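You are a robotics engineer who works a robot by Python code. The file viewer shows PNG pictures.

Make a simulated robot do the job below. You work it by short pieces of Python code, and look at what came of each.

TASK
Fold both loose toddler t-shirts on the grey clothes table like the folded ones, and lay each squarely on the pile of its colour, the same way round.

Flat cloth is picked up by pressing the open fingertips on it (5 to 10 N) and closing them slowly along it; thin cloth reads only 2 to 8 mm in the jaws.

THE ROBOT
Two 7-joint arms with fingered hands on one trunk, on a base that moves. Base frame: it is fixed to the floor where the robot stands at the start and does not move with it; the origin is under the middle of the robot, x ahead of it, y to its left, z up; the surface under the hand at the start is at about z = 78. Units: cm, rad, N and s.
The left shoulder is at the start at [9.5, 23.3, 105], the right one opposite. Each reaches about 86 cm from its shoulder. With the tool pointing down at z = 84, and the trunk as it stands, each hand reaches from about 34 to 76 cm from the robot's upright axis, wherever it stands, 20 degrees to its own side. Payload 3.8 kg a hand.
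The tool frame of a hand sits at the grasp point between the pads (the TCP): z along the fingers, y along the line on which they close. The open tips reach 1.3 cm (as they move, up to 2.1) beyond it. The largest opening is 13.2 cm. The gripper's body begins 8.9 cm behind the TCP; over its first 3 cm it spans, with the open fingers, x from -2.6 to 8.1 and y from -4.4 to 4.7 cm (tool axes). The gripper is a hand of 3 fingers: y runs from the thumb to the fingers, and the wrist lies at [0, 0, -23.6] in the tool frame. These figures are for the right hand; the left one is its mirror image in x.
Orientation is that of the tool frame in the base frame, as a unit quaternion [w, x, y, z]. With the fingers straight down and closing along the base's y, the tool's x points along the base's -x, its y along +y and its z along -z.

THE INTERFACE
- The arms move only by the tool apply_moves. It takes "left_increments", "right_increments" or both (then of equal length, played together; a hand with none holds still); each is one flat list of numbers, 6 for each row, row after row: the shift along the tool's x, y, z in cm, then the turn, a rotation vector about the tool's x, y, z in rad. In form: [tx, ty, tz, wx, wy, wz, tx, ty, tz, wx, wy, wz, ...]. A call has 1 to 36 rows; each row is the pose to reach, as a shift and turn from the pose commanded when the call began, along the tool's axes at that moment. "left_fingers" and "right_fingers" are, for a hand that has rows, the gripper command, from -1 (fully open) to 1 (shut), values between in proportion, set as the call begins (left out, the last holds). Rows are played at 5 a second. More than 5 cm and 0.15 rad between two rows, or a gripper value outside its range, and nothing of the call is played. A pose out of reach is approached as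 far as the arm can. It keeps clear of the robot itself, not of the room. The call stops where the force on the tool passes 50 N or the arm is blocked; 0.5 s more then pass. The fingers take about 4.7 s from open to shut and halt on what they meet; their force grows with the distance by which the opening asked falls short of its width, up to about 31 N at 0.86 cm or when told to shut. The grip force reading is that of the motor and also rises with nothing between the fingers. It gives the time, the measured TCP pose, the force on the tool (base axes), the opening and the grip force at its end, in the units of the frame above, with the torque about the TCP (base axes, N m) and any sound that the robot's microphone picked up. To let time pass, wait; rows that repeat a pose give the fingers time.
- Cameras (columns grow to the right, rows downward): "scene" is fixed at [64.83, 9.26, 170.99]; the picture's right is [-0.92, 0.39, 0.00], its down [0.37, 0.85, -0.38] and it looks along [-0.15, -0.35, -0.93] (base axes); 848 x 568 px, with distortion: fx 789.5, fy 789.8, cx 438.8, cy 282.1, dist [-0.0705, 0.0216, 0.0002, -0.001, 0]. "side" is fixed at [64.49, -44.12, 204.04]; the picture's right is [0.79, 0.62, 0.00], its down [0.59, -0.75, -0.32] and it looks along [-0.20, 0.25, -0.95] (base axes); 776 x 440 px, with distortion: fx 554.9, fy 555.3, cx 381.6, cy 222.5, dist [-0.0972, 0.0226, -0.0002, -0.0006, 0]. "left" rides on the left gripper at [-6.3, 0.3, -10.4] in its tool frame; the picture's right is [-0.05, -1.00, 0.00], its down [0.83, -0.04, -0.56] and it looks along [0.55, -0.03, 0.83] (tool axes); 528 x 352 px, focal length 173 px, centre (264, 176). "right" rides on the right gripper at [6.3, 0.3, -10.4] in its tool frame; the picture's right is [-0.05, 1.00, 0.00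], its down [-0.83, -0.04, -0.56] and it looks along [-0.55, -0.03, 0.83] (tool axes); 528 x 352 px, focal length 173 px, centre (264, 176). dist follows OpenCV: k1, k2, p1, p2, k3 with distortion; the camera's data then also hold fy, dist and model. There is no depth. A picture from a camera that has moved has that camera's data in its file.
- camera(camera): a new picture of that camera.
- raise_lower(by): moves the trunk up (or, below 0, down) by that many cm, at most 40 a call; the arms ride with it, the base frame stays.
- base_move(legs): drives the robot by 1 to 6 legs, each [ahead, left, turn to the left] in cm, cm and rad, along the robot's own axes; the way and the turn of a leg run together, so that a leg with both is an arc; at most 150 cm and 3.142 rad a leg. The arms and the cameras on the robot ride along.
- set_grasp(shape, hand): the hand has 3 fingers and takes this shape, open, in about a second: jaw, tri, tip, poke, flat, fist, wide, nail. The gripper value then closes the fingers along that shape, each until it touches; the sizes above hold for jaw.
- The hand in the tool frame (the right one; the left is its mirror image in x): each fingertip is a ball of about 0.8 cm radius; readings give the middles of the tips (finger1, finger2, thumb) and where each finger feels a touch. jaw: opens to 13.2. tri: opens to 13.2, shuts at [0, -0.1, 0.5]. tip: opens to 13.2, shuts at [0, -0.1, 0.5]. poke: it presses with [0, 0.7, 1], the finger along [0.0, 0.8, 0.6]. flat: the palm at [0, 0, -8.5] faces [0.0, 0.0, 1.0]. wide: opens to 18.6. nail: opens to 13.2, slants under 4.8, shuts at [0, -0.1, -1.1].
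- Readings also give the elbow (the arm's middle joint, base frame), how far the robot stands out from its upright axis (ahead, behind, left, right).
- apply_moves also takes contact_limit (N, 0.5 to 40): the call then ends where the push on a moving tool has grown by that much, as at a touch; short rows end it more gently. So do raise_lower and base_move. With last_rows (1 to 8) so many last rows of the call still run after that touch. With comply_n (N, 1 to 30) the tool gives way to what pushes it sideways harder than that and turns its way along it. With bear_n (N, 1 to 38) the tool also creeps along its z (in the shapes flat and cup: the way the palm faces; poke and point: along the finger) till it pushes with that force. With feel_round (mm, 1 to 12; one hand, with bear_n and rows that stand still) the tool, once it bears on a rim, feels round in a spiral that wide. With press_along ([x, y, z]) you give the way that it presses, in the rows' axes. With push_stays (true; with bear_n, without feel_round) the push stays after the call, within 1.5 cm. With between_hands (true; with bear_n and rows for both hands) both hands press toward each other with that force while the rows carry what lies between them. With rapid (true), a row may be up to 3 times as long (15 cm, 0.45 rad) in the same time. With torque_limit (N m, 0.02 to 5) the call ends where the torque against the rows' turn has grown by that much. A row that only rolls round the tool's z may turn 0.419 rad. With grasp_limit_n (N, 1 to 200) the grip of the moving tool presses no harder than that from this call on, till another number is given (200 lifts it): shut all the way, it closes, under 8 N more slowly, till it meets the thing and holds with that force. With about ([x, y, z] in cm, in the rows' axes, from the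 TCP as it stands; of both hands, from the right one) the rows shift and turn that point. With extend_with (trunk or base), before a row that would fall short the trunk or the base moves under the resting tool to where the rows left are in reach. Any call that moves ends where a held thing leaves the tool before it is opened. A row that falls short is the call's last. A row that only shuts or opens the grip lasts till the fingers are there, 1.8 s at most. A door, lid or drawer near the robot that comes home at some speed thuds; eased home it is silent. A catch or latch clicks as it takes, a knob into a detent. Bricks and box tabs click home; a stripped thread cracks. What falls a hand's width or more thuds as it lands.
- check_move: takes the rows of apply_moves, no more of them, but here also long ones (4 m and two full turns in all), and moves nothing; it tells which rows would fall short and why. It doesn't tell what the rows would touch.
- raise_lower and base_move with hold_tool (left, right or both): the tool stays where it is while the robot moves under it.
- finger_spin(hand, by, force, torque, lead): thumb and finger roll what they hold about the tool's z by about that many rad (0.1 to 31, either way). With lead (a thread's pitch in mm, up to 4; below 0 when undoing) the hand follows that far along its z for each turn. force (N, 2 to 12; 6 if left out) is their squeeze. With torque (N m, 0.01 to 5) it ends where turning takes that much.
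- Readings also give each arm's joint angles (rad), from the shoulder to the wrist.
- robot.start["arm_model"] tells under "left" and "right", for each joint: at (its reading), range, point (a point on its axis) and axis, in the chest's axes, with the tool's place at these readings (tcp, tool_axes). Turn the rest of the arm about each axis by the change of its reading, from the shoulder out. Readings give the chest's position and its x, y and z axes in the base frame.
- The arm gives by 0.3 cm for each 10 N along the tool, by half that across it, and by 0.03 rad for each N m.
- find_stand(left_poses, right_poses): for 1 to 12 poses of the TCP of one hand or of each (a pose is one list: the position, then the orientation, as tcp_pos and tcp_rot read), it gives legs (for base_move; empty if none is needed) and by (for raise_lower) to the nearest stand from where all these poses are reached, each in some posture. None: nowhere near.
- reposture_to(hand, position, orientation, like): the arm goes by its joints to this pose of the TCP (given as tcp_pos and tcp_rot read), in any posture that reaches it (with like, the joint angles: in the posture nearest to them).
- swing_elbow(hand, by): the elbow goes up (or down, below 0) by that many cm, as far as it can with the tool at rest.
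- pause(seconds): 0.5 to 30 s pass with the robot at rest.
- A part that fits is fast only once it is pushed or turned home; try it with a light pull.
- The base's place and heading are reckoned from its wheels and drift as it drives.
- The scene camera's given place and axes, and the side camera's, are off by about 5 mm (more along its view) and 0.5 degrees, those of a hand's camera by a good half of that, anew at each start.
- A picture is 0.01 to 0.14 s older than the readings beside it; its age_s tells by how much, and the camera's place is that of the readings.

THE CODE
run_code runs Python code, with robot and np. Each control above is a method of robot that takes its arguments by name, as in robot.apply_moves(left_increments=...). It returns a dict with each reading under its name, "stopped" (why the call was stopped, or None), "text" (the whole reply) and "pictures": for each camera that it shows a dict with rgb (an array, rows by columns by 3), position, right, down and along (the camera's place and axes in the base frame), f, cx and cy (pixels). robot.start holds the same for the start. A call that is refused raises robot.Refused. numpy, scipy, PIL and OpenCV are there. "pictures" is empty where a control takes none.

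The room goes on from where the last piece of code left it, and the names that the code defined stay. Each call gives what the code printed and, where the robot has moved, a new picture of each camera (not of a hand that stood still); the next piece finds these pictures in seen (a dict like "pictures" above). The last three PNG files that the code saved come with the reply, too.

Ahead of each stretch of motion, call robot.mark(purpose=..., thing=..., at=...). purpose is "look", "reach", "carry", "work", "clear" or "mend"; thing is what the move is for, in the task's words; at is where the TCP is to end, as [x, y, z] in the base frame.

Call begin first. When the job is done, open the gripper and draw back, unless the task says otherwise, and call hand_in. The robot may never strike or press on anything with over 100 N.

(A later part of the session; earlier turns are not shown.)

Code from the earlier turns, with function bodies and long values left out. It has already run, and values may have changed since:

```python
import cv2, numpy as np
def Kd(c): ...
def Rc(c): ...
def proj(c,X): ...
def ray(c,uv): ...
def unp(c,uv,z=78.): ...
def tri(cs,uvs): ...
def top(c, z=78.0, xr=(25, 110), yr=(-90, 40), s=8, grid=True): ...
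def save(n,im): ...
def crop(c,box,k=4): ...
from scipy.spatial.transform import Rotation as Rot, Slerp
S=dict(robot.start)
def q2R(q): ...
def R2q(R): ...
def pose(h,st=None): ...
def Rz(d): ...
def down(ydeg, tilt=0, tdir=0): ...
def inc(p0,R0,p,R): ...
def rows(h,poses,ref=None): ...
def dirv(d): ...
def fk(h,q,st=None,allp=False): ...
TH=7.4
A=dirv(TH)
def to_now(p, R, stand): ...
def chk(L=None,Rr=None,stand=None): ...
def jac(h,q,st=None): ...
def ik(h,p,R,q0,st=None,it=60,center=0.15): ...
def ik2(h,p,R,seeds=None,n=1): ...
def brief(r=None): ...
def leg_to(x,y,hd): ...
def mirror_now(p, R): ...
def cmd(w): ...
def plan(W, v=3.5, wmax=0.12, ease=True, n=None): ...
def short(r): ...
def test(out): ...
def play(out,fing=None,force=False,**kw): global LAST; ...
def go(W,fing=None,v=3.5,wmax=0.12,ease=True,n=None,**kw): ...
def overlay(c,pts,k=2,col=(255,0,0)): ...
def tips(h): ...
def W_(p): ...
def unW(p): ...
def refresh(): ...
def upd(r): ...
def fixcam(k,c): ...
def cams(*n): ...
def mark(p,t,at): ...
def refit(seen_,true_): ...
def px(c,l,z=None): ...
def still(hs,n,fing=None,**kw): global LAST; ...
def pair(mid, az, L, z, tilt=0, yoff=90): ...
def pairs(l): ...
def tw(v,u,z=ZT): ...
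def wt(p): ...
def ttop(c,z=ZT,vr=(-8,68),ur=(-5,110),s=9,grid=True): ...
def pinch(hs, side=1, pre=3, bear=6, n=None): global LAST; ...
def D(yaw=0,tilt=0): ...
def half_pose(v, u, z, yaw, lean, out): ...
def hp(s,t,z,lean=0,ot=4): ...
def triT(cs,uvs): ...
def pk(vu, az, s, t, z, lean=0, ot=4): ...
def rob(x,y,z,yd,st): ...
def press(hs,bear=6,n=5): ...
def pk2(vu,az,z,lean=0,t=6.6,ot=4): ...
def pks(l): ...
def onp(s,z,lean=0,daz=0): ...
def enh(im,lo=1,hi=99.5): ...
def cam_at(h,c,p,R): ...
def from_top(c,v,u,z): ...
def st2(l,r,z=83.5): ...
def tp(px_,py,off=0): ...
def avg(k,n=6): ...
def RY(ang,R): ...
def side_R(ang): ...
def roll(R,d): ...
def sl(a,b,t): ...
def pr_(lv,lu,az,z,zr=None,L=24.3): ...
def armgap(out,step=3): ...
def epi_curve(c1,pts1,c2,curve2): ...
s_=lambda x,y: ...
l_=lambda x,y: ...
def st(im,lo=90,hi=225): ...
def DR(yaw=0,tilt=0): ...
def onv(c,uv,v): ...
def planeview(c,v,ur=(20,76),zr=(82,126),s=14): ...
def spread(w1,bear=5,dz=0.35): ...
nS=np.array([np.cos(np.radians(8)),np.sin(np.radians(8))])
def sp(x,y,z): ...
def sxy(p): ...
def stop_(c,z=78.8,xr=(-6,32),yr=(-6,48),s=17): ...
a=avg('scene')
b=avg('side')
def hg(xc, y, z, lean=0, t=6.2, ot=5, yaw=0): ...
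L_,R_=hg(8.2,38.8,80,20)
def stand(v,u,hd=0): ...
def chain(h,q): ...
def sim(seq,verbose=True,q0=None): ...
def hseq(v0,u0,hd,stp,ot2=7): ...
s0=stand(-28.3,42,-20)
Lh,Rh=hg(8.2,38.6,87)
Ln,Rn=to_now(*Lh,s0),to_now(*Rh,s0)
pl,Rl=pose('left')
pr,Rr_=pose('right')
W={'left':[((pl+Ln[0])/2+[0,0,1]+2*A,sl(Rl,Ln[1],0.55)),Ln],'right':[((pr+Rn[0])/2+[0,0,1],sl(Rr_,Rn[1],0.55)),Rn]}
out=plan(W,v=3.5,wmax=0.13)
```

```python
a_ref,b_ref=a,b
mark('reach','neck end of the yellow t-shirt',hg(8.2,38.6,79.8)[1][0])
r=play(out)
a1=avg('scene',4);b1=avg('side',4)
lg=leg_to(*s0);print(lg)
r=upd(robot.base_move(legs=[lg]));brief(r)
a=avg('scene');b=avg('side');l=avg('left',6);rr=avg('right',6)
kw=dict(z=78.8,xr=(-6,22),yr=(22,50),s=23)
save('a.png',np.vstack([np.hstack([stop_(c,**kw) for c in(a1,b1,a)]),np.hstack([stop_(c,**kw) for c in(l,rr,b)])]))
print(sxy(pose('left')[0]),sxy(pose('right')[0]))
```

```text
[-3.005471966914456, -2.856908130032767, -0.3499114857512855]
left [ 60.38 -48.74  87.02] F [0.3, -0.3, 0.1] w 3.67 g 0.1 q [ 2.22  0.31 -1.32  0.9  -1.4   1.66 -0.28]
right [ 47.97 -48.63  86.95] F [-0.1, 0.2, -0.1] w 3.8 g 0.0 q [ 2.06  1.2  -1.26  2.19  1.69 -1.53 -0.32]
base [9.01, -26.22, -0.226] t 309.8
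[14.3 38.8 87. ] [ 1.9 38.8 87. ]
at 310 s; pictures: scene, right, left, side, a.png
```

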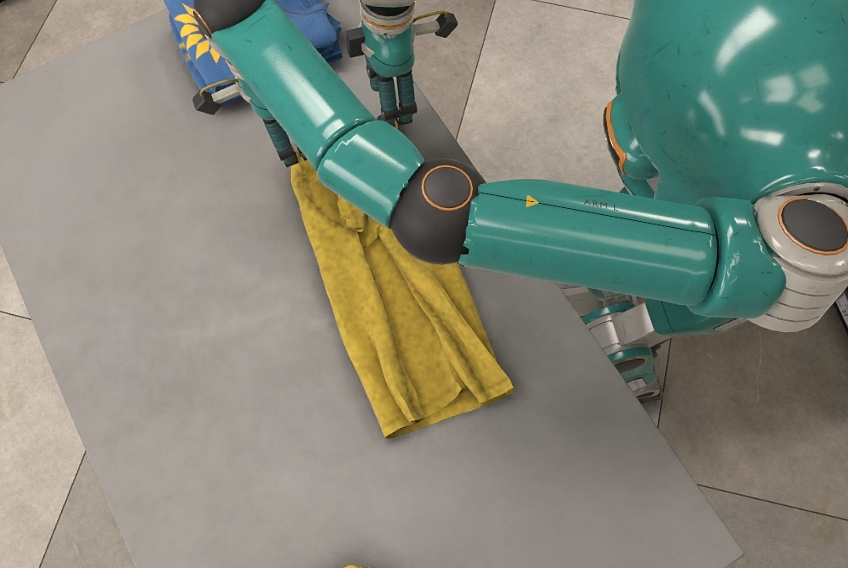

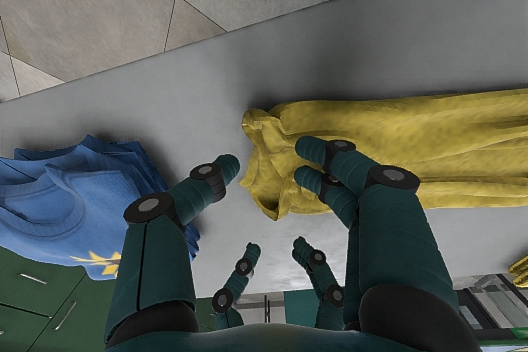

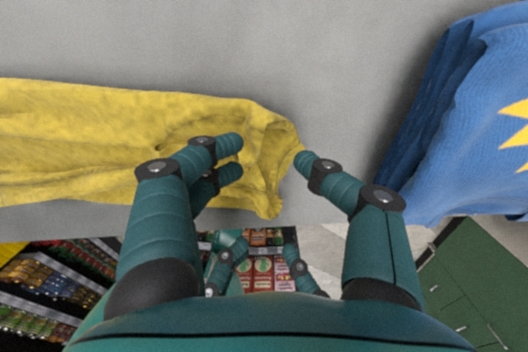

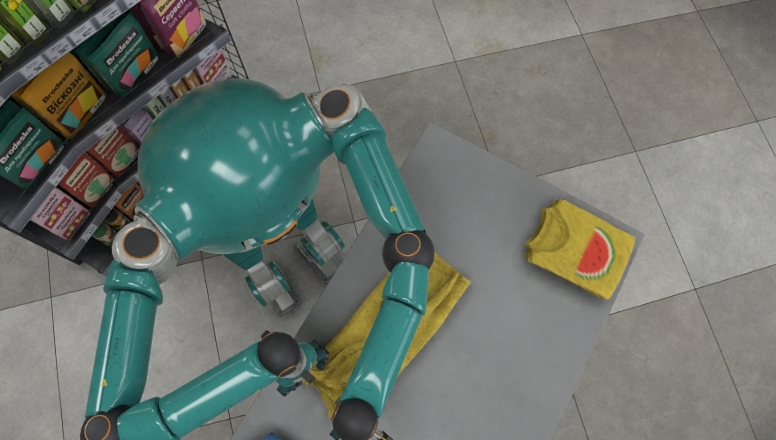

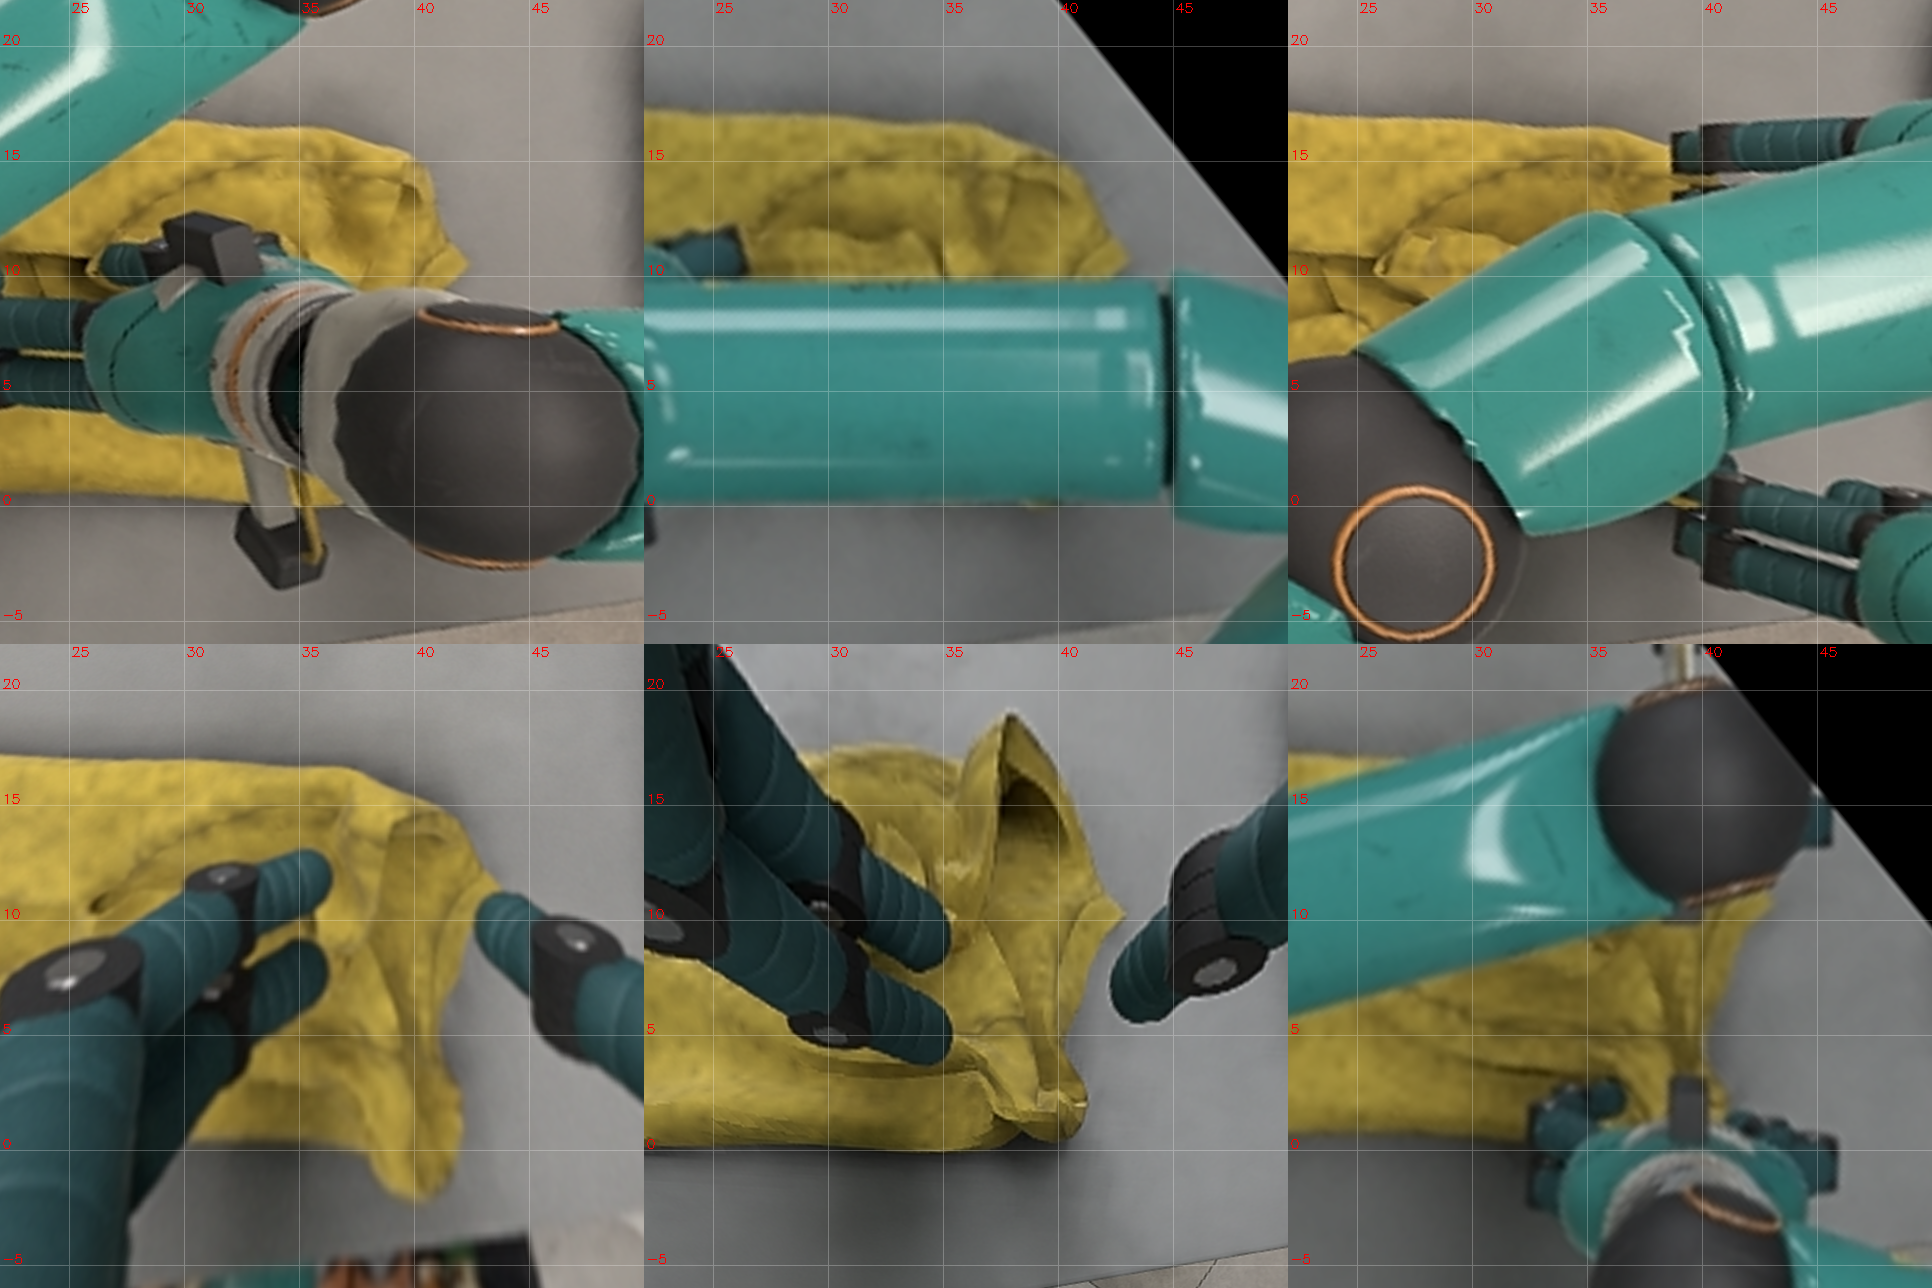

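```python
dL=np.array([0.0,1.0]);dR=np.array([-0.3,0.2])
def off(p,d): return p+sp(d[0],d[1],0)-sp(0,0,0)
def hgs(l_):
    ps=[hg(*x[0],**x[1]) if isinstance(x[1],dict) else hg(*x) for x in l_]
    return {'left':[(off(p[0][0],dL),p[0][1]) for p in ps],'right':[(off(p[1][0],dR),p[1][1]) for p in ps]}
W=hgs([(8.15,38.4,83.5),(8.15,38.4,81.0)])
out=plan(W,v=2.0);print(test(out),np.round(armgap(out),1))
r=play(out)
r=press(['left','right'],6);brief(r)
cs0=cams('left','right')
r=pinch(['left','right'],1,pre=0);brief(r)
cs=cams('left','right')
save('a.png',np.vstack([np.hstack([crop(c[k],(140,70,400,260),3.5) for k in('left','right')]) for c in(cs0,cs)]))
print(sxy(pose('left')[0]),sxy(pose('right')[0]))
```

```text
{} [14.  14.3 14.3]
left [ 60.33 -49.34  79.87] F [0.8, 0.1, 4.9] w 3.62 g 0.0 q [ 2.12  0.26 -1.37  0.88 -1.46  1.56 -0.28]
right [ 47.82 -48.37  79.63] F [-0.9, -0.2, 5.3] w 3.73 g 0.1 q [ 1.91  1.16 -1.34  2.21  1.49 -1.43 -0.29]
base [9.0, -26.23, -0.226] t 314.6
left [ 60.22 -47.62  79.88] F [0.1, -0.3, 4.5] w 0.0 g 31.0 q [ 2.1   0.34 -1.36  1.   -1.46  1.55 -0.24]
right [ 47.91 -46.53  79.64] F [0.8, 1.1, 3.3] w 0.05 g 30.9 q [ 1.93  1.1  -1.33  2.2   1.49 -1.45 -0.24]
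base [9.0, -26.23, -0.226] t 317.1
[14.1 37.7 79.9] [ 1.8 36.7 79.6]
at 319 s; pictures: scene, right, left, side, a.png
```

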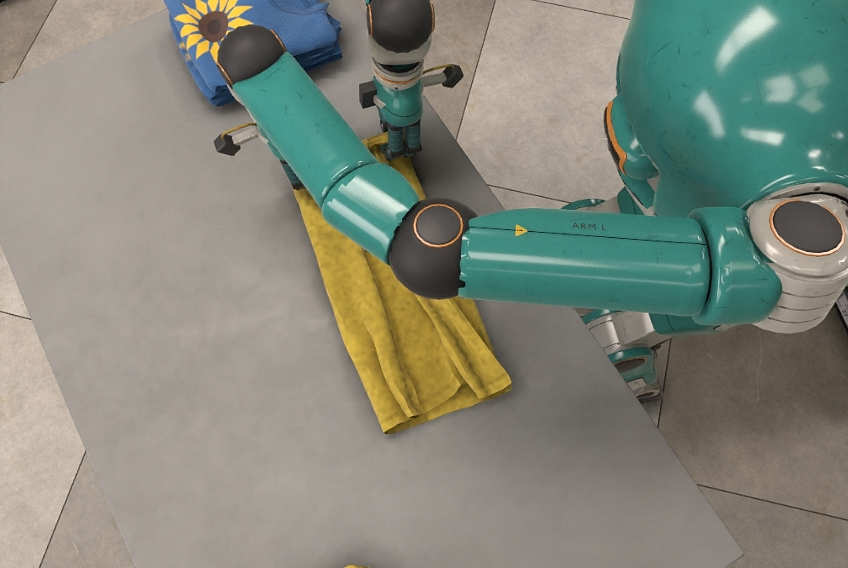

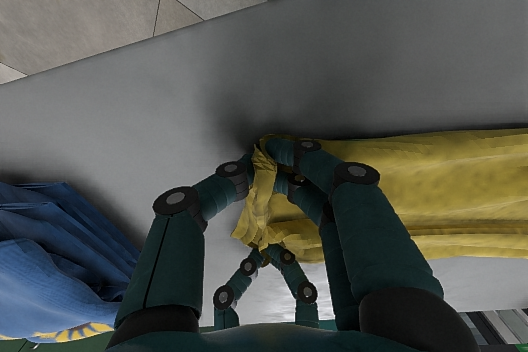

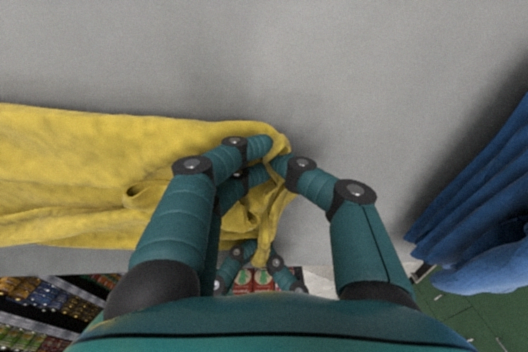

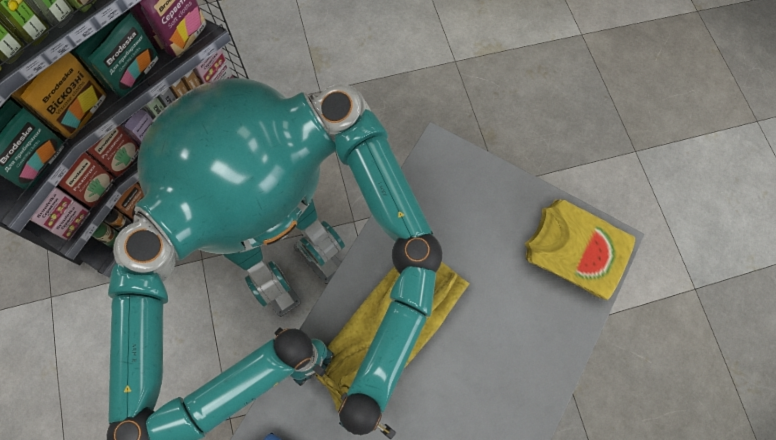

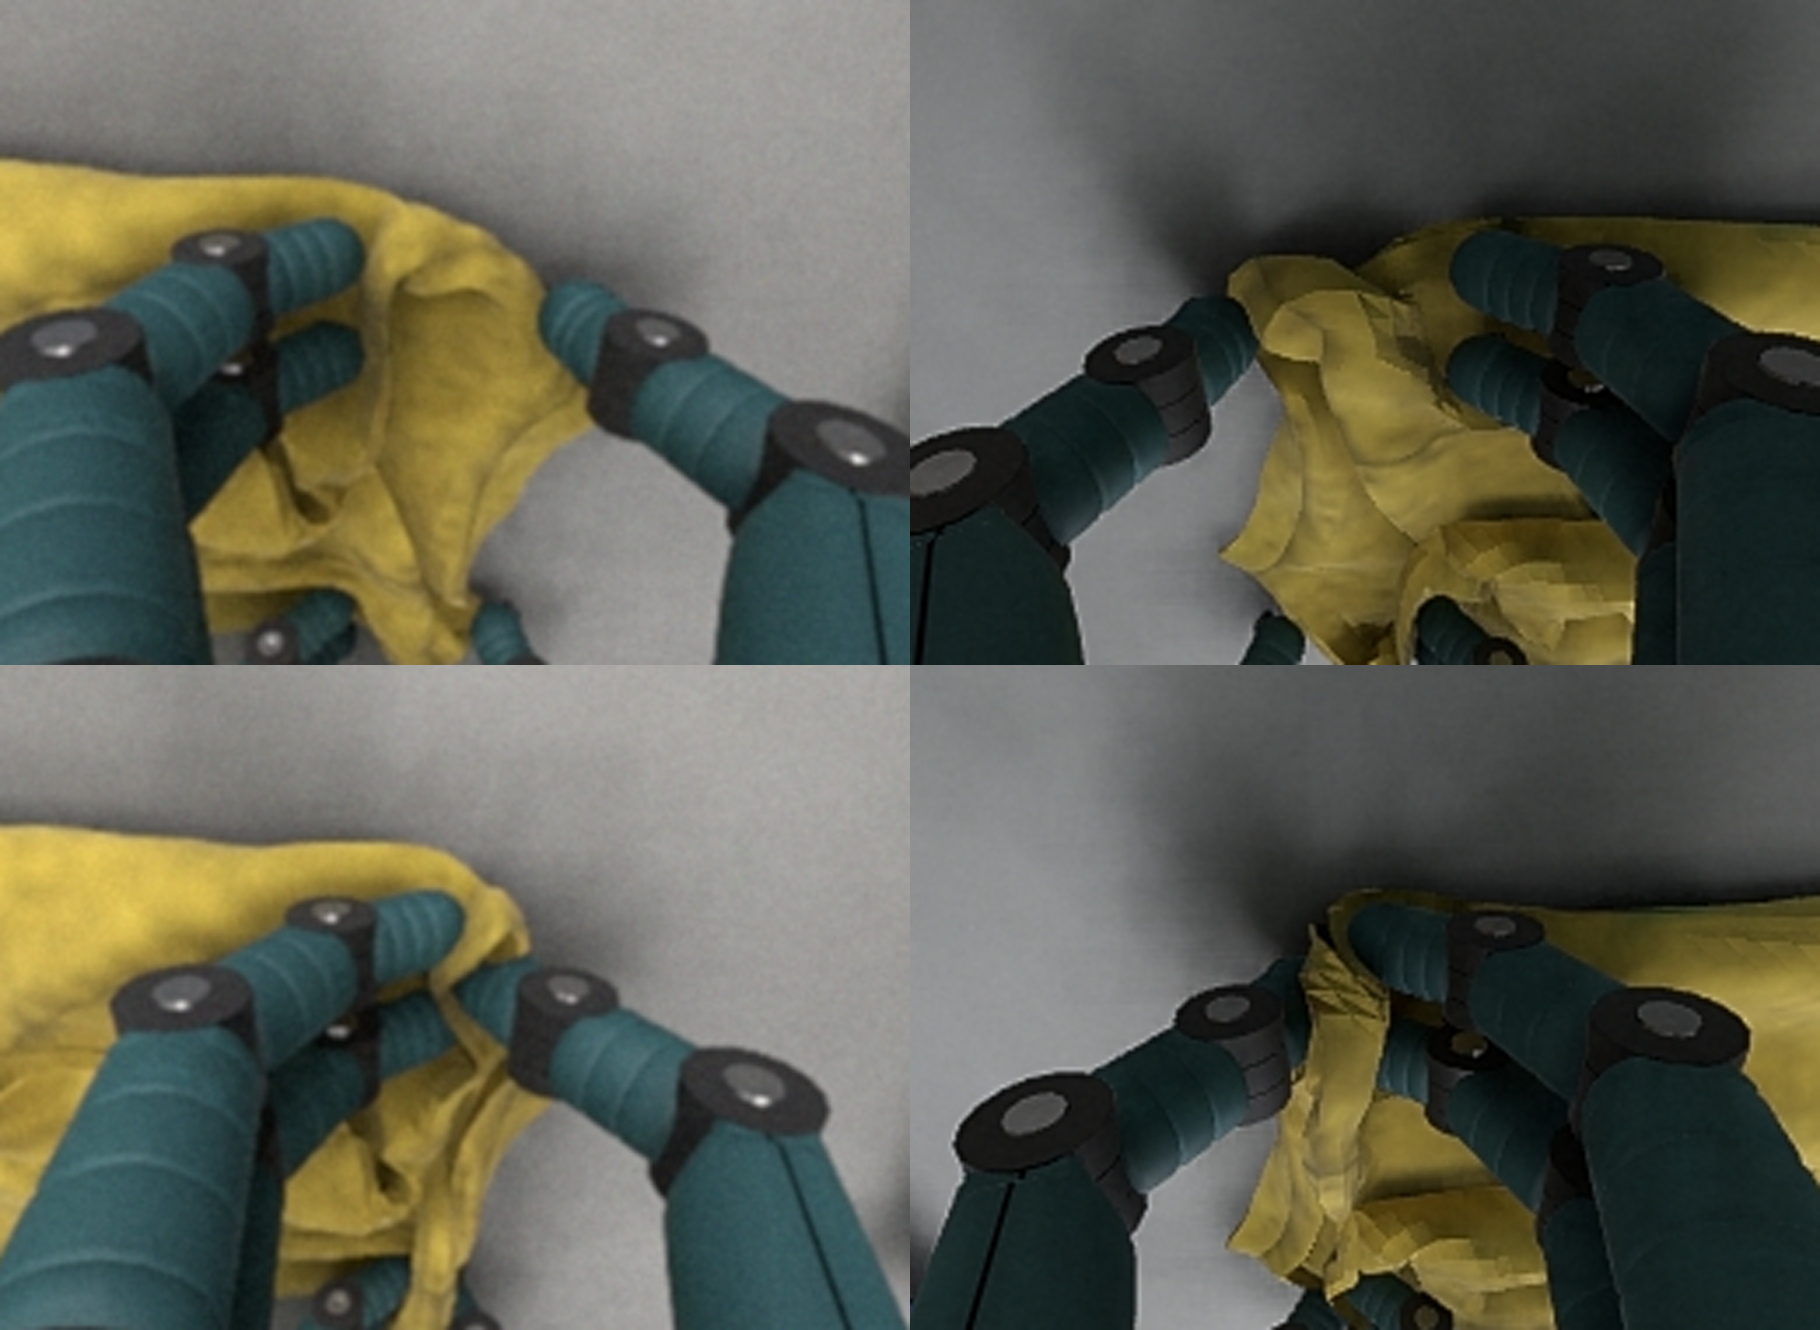

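```python
def H(xc,y,z,lean,ot): return ((xc,y,z),dict(lean=lean,ot=ot,t=6.3))
W=hgs([H(8.2,35.8,83,1,5),H(8.3,32,89,6,5.5),H(8.5,25.5,93,12,6)])
out=plan(W,v=2.6);print(test(out),len(out['left']),np.round(armgap(out),1))
mark('work','yellow t-shirt, half fold',sp(2.8,-2,82))
r=play(out);brief(r)
a=avg('scene',4);b=avg('side',4);l=avg('left',4);rr=avg('right',4)
save('a.png',np.vstack([enh(cv2.resize(c['rgb'],None,fx=2.5,fy=2.5,interpolation=cv2.INTER_CUBIC)) for c in(l,rr)]))
```

```text
{} 9 [14.1 14.6 14.7 14.8]
left [ 61.09 -36.4   92.82] F [-1.0, 0.2, -0.3] w 0.0 g 31.0 q [ 2.11  0.86 -1.15  1.52 -1.3   1.58 -0.18]
right [ 48.02 -35.57  92.88] F [1.0, 0.1, -0.5] w 0.04 g 30.7 q [ 2.38  0.69 -1.34  1.93  1.81 -1.73 -0.03]
base [9.0, -26.23, -0.226] t 322.2
at 324 s; pictures: scene, right, left, side, a.png
```

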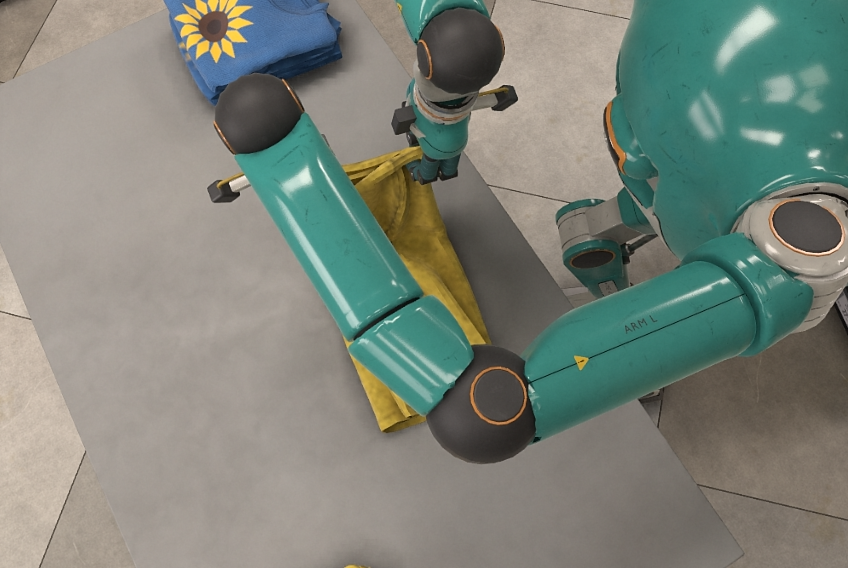

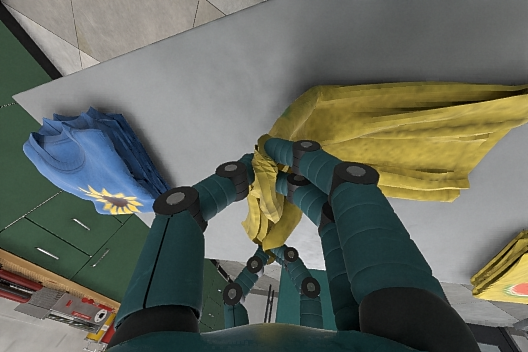

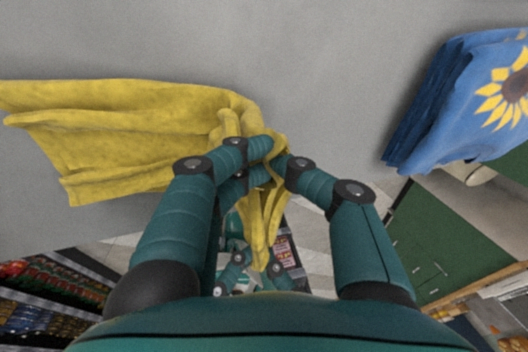

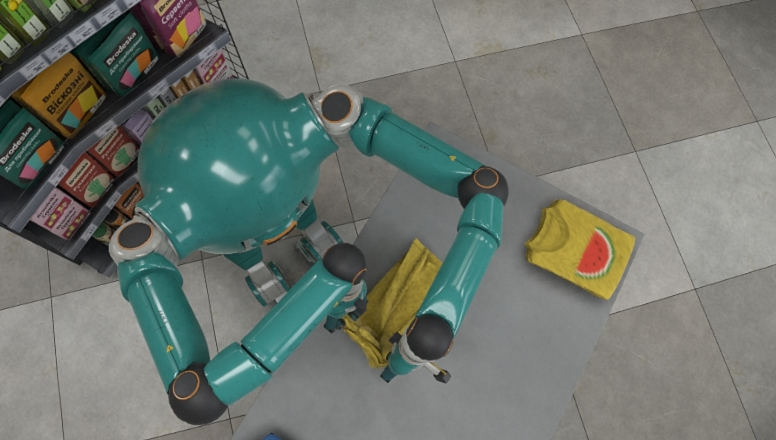

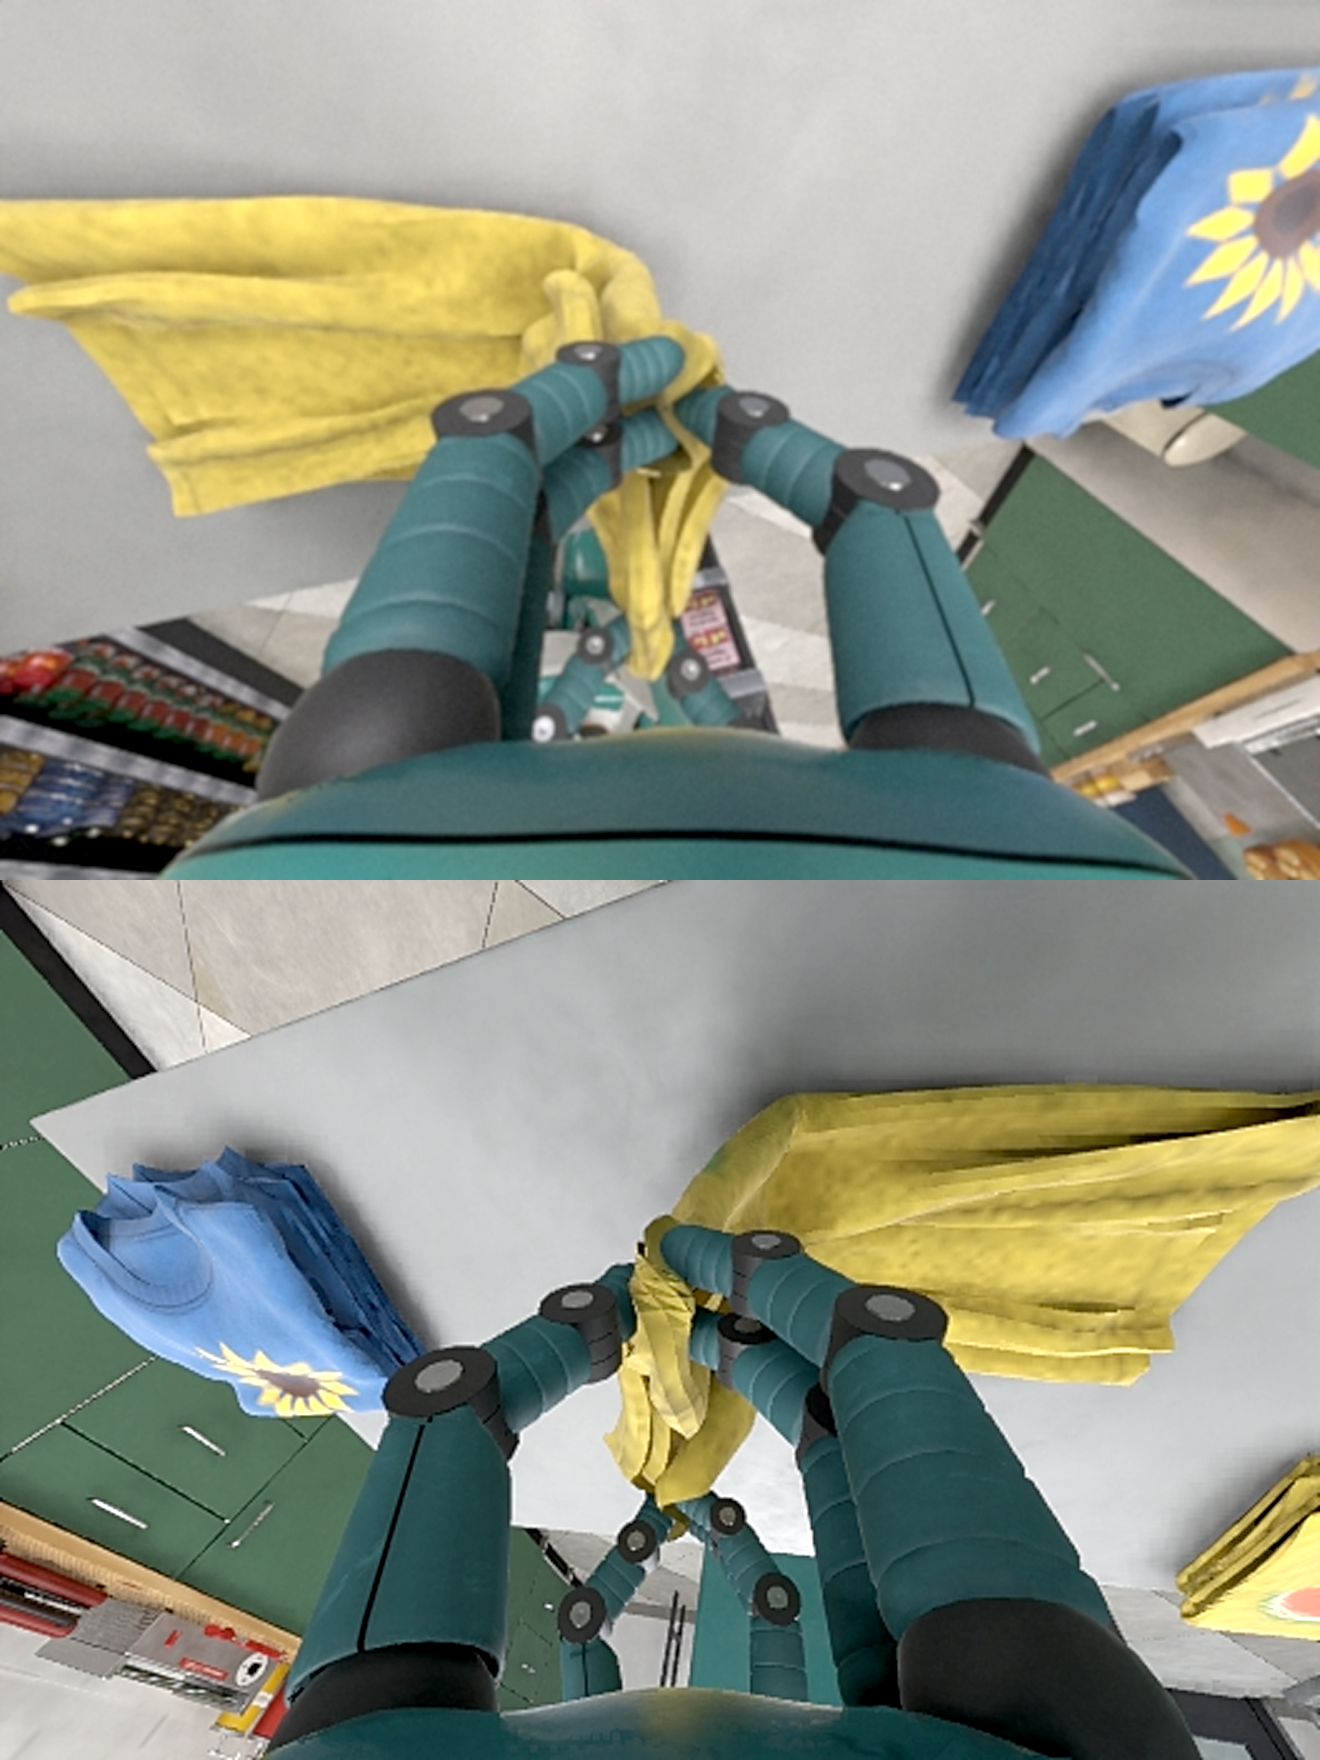

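```python
x0,y0,h0=S['robot x, y, heading']
d=sp(0,-16,0)-sp(0,0,0)
lg=leg_to(x0+d[0],y0+d[1],np.degrees(h0));print(lg)
r=upd(robot.base_move(legs=[lg]));print(r.get('stopped'),sxy(pose('left')[0]),sxy(pose('right')[0]))
W=hgs([H(8.7,4,89.3,22,6.5),H(8.9,0.3,85.3,32,7),H(9.0,-1.2,82.8,38,7)])
out=plan(W,v=2.2);print(test(out),len(out['left']),np.round(armgap(out),1))
r=play(out);brief(r)
a=avg('scene',6);b=avg('side',6);l=avg('left',4);rr=avg('right',4)
kw=dict(z=79.5,xr=(-6,24),yr=(-16,26),s=21)
save('a.png',np.vstack([np.hstack([stop_(c,**kw) for c in(a,b)]),np.hstack([stop_(c,**kw) for c in(l,rr)])]))
print(sxy(pose('left')[0]),sxy(pose('right')[0]))
```

```text
[-3.421812255928012, 15.62981768560276, 0.0]
None [14.9 10.5 92.8] [ 1.9  9.8 92.9]
{} 9 [14.9 14.8 14.7 14.5]
left [61.76 -9.84 82.77] F [0.1, 0.5, 0.2] w 0.0 g 31.1 q [ 1.53  1.33 -0.97  1.89 -1.21  1.02 -0.52]
right [48.9  -8.78 82.77] F [0.3, 0.1, -0.5] w 0.02 g 30.9 q [ 2.52 -0.04 -1.76  1.29  1.89 -1.77 -0.04]
base [8.97, -9.99, -0.231] t 329.1
[15.3 -0.1 82.8] [ 2.4 -1.1 82.8]
at 340 s; pictures: scene, right, left, side, a.png
```

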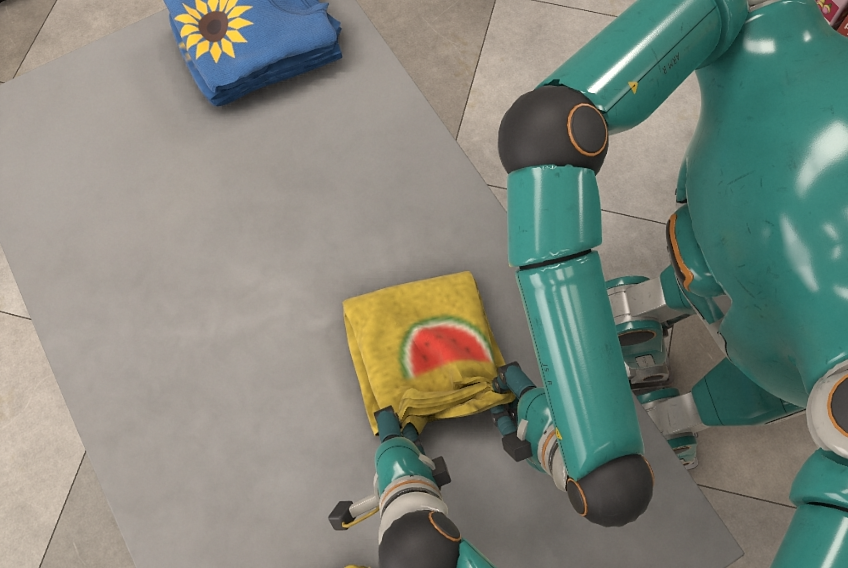

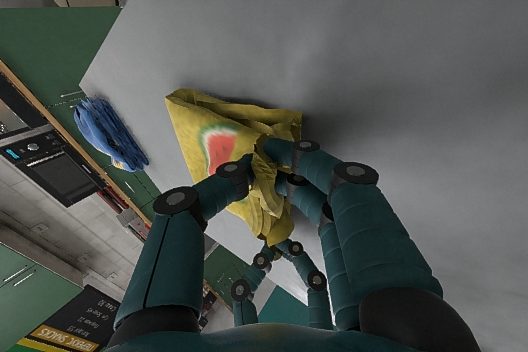

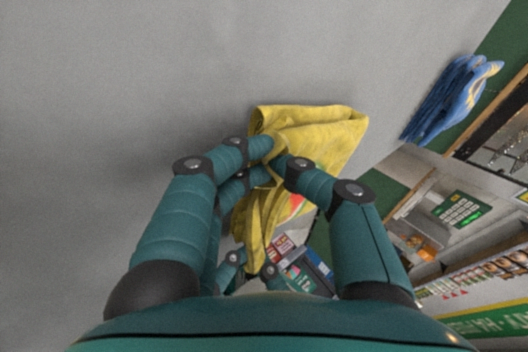

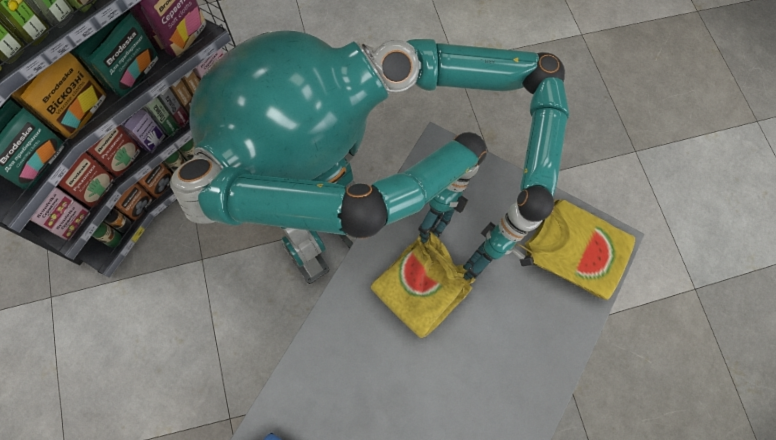

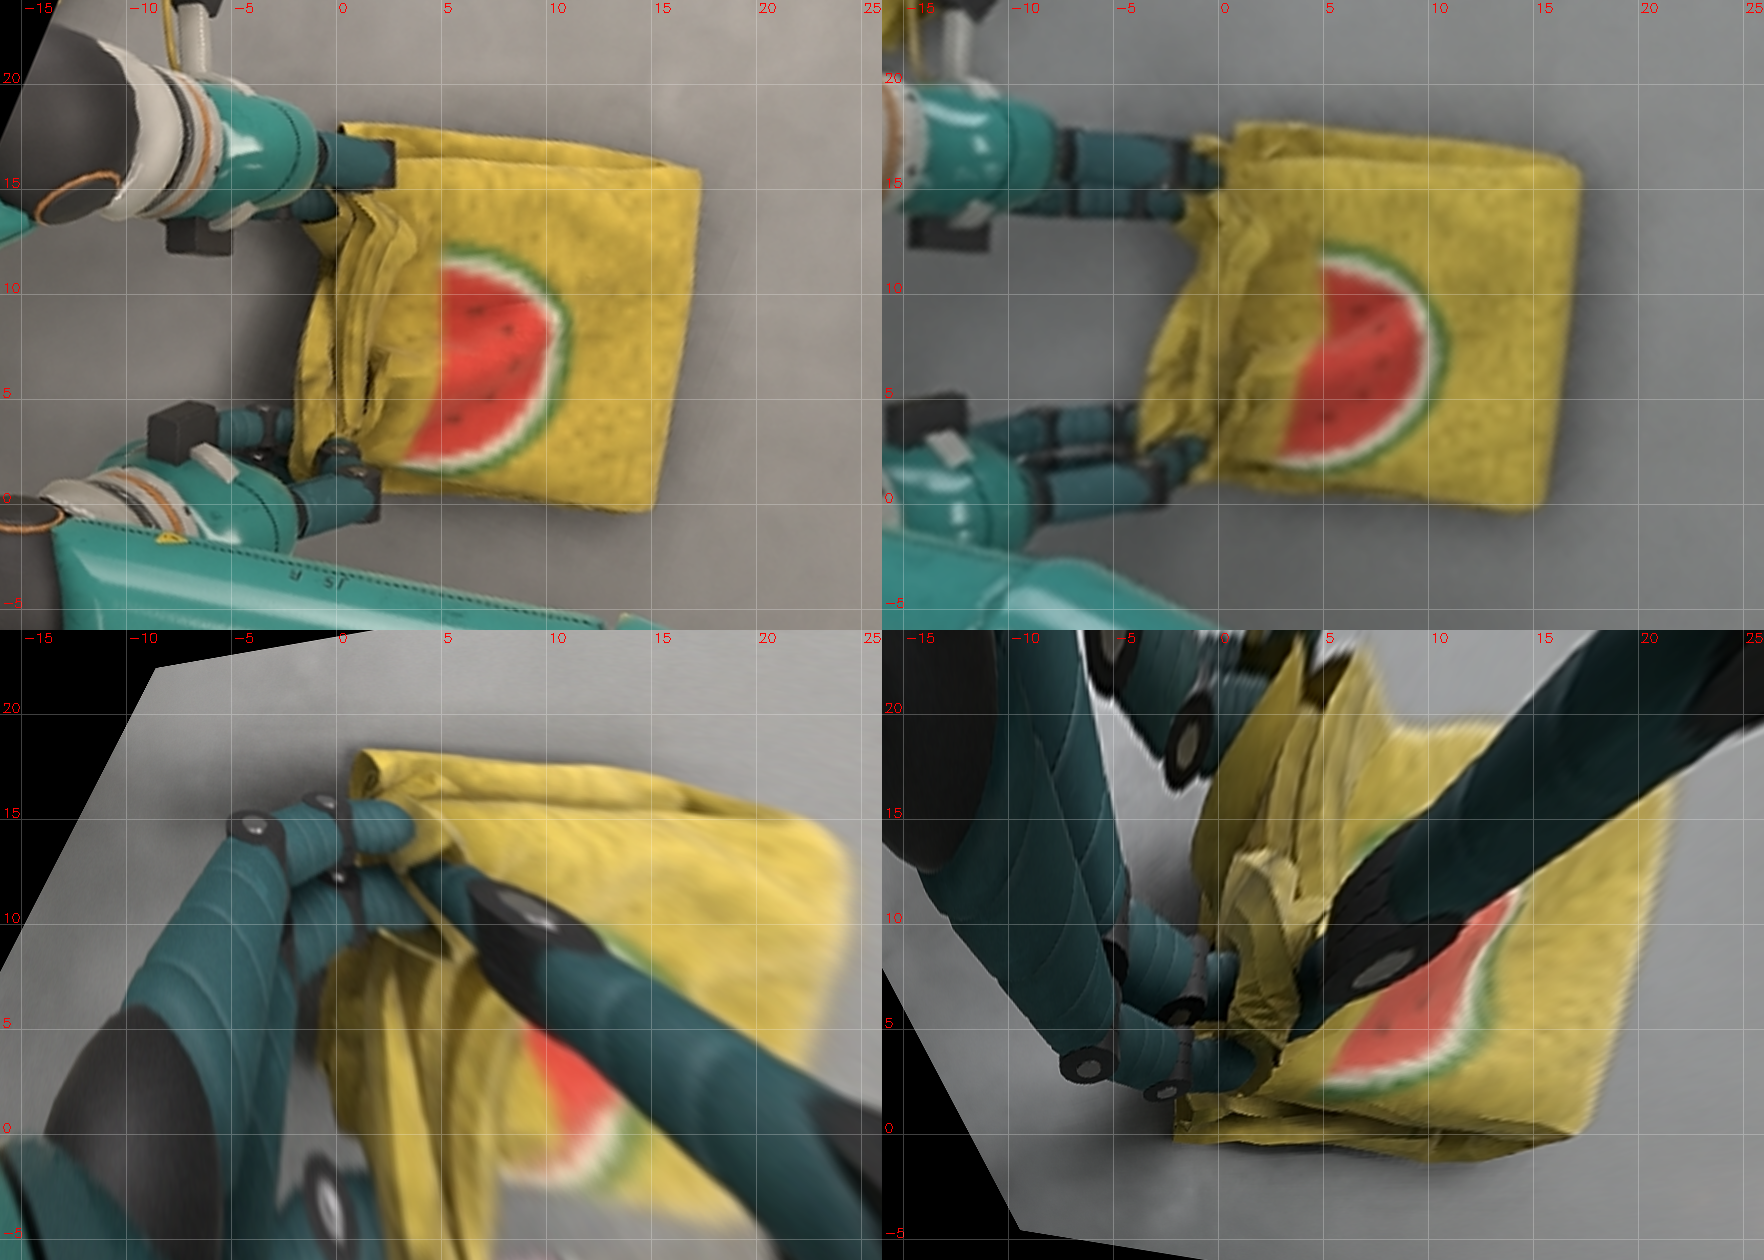

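```python
dL=np.array([0.2,0.3]);dR=np.array([-0.3,0.2])
W=hgs([H(9.55,-1.5,82.3,38,7)])
out=plan(W,v=1.0);r=play(out)
W=hgs([H(9.75,-4.2,81.7,24,7),H(10.0,-8,80.9,8,6),H(10.1,-9.4,81.0,5,5),H(10.1,-9.2,84.5,3,5),H(9.6,-5,88.5,0,5)])
out=plan(W,v=1.4,wmax=0.1);print(test(out),len(out['left']),np.round(armgap(out),1))
mark('clear','yellow t-shirt, half fold',sp(3,-5,88.5))
r=play(out,{'left':3.6,'right':3.6});brief(r)
a=avg('scene',6);b=avg('side',6);l=avg('left',4);rr=avg('right',4)
kw=dict(z=79.8,xr=(-6,24),yr=(-16,26),s=21)
save('a.png',np.vstack([np.hstack([stop_(c,**kw) for c in(a,b)]),np.hstack([stop_(c,**kw) for c in(l,rr)])]))
```

```text
{} 15 [14.8 15.1 14.8 14.7 14.7 14.7]
left [62.6  -5.25 88.44] F [0.1, -0.1, 0.0] w 3.67 g 0.2 q [ 1.96  1.15 -1.15  1.75 -1.37  1.71 -0.28]
right [49.51 -5.01 88.57] F [0.1, 0.0, 0.0] w 3.55 g 0.1 q [ 2.47  0.39 -1.5   1.66  1.84 -1.38 -0.02]
base [8.97, -9.99, -0.231] t 350.4
at 350 s; pictures: scene, right, left, side, a.png
```

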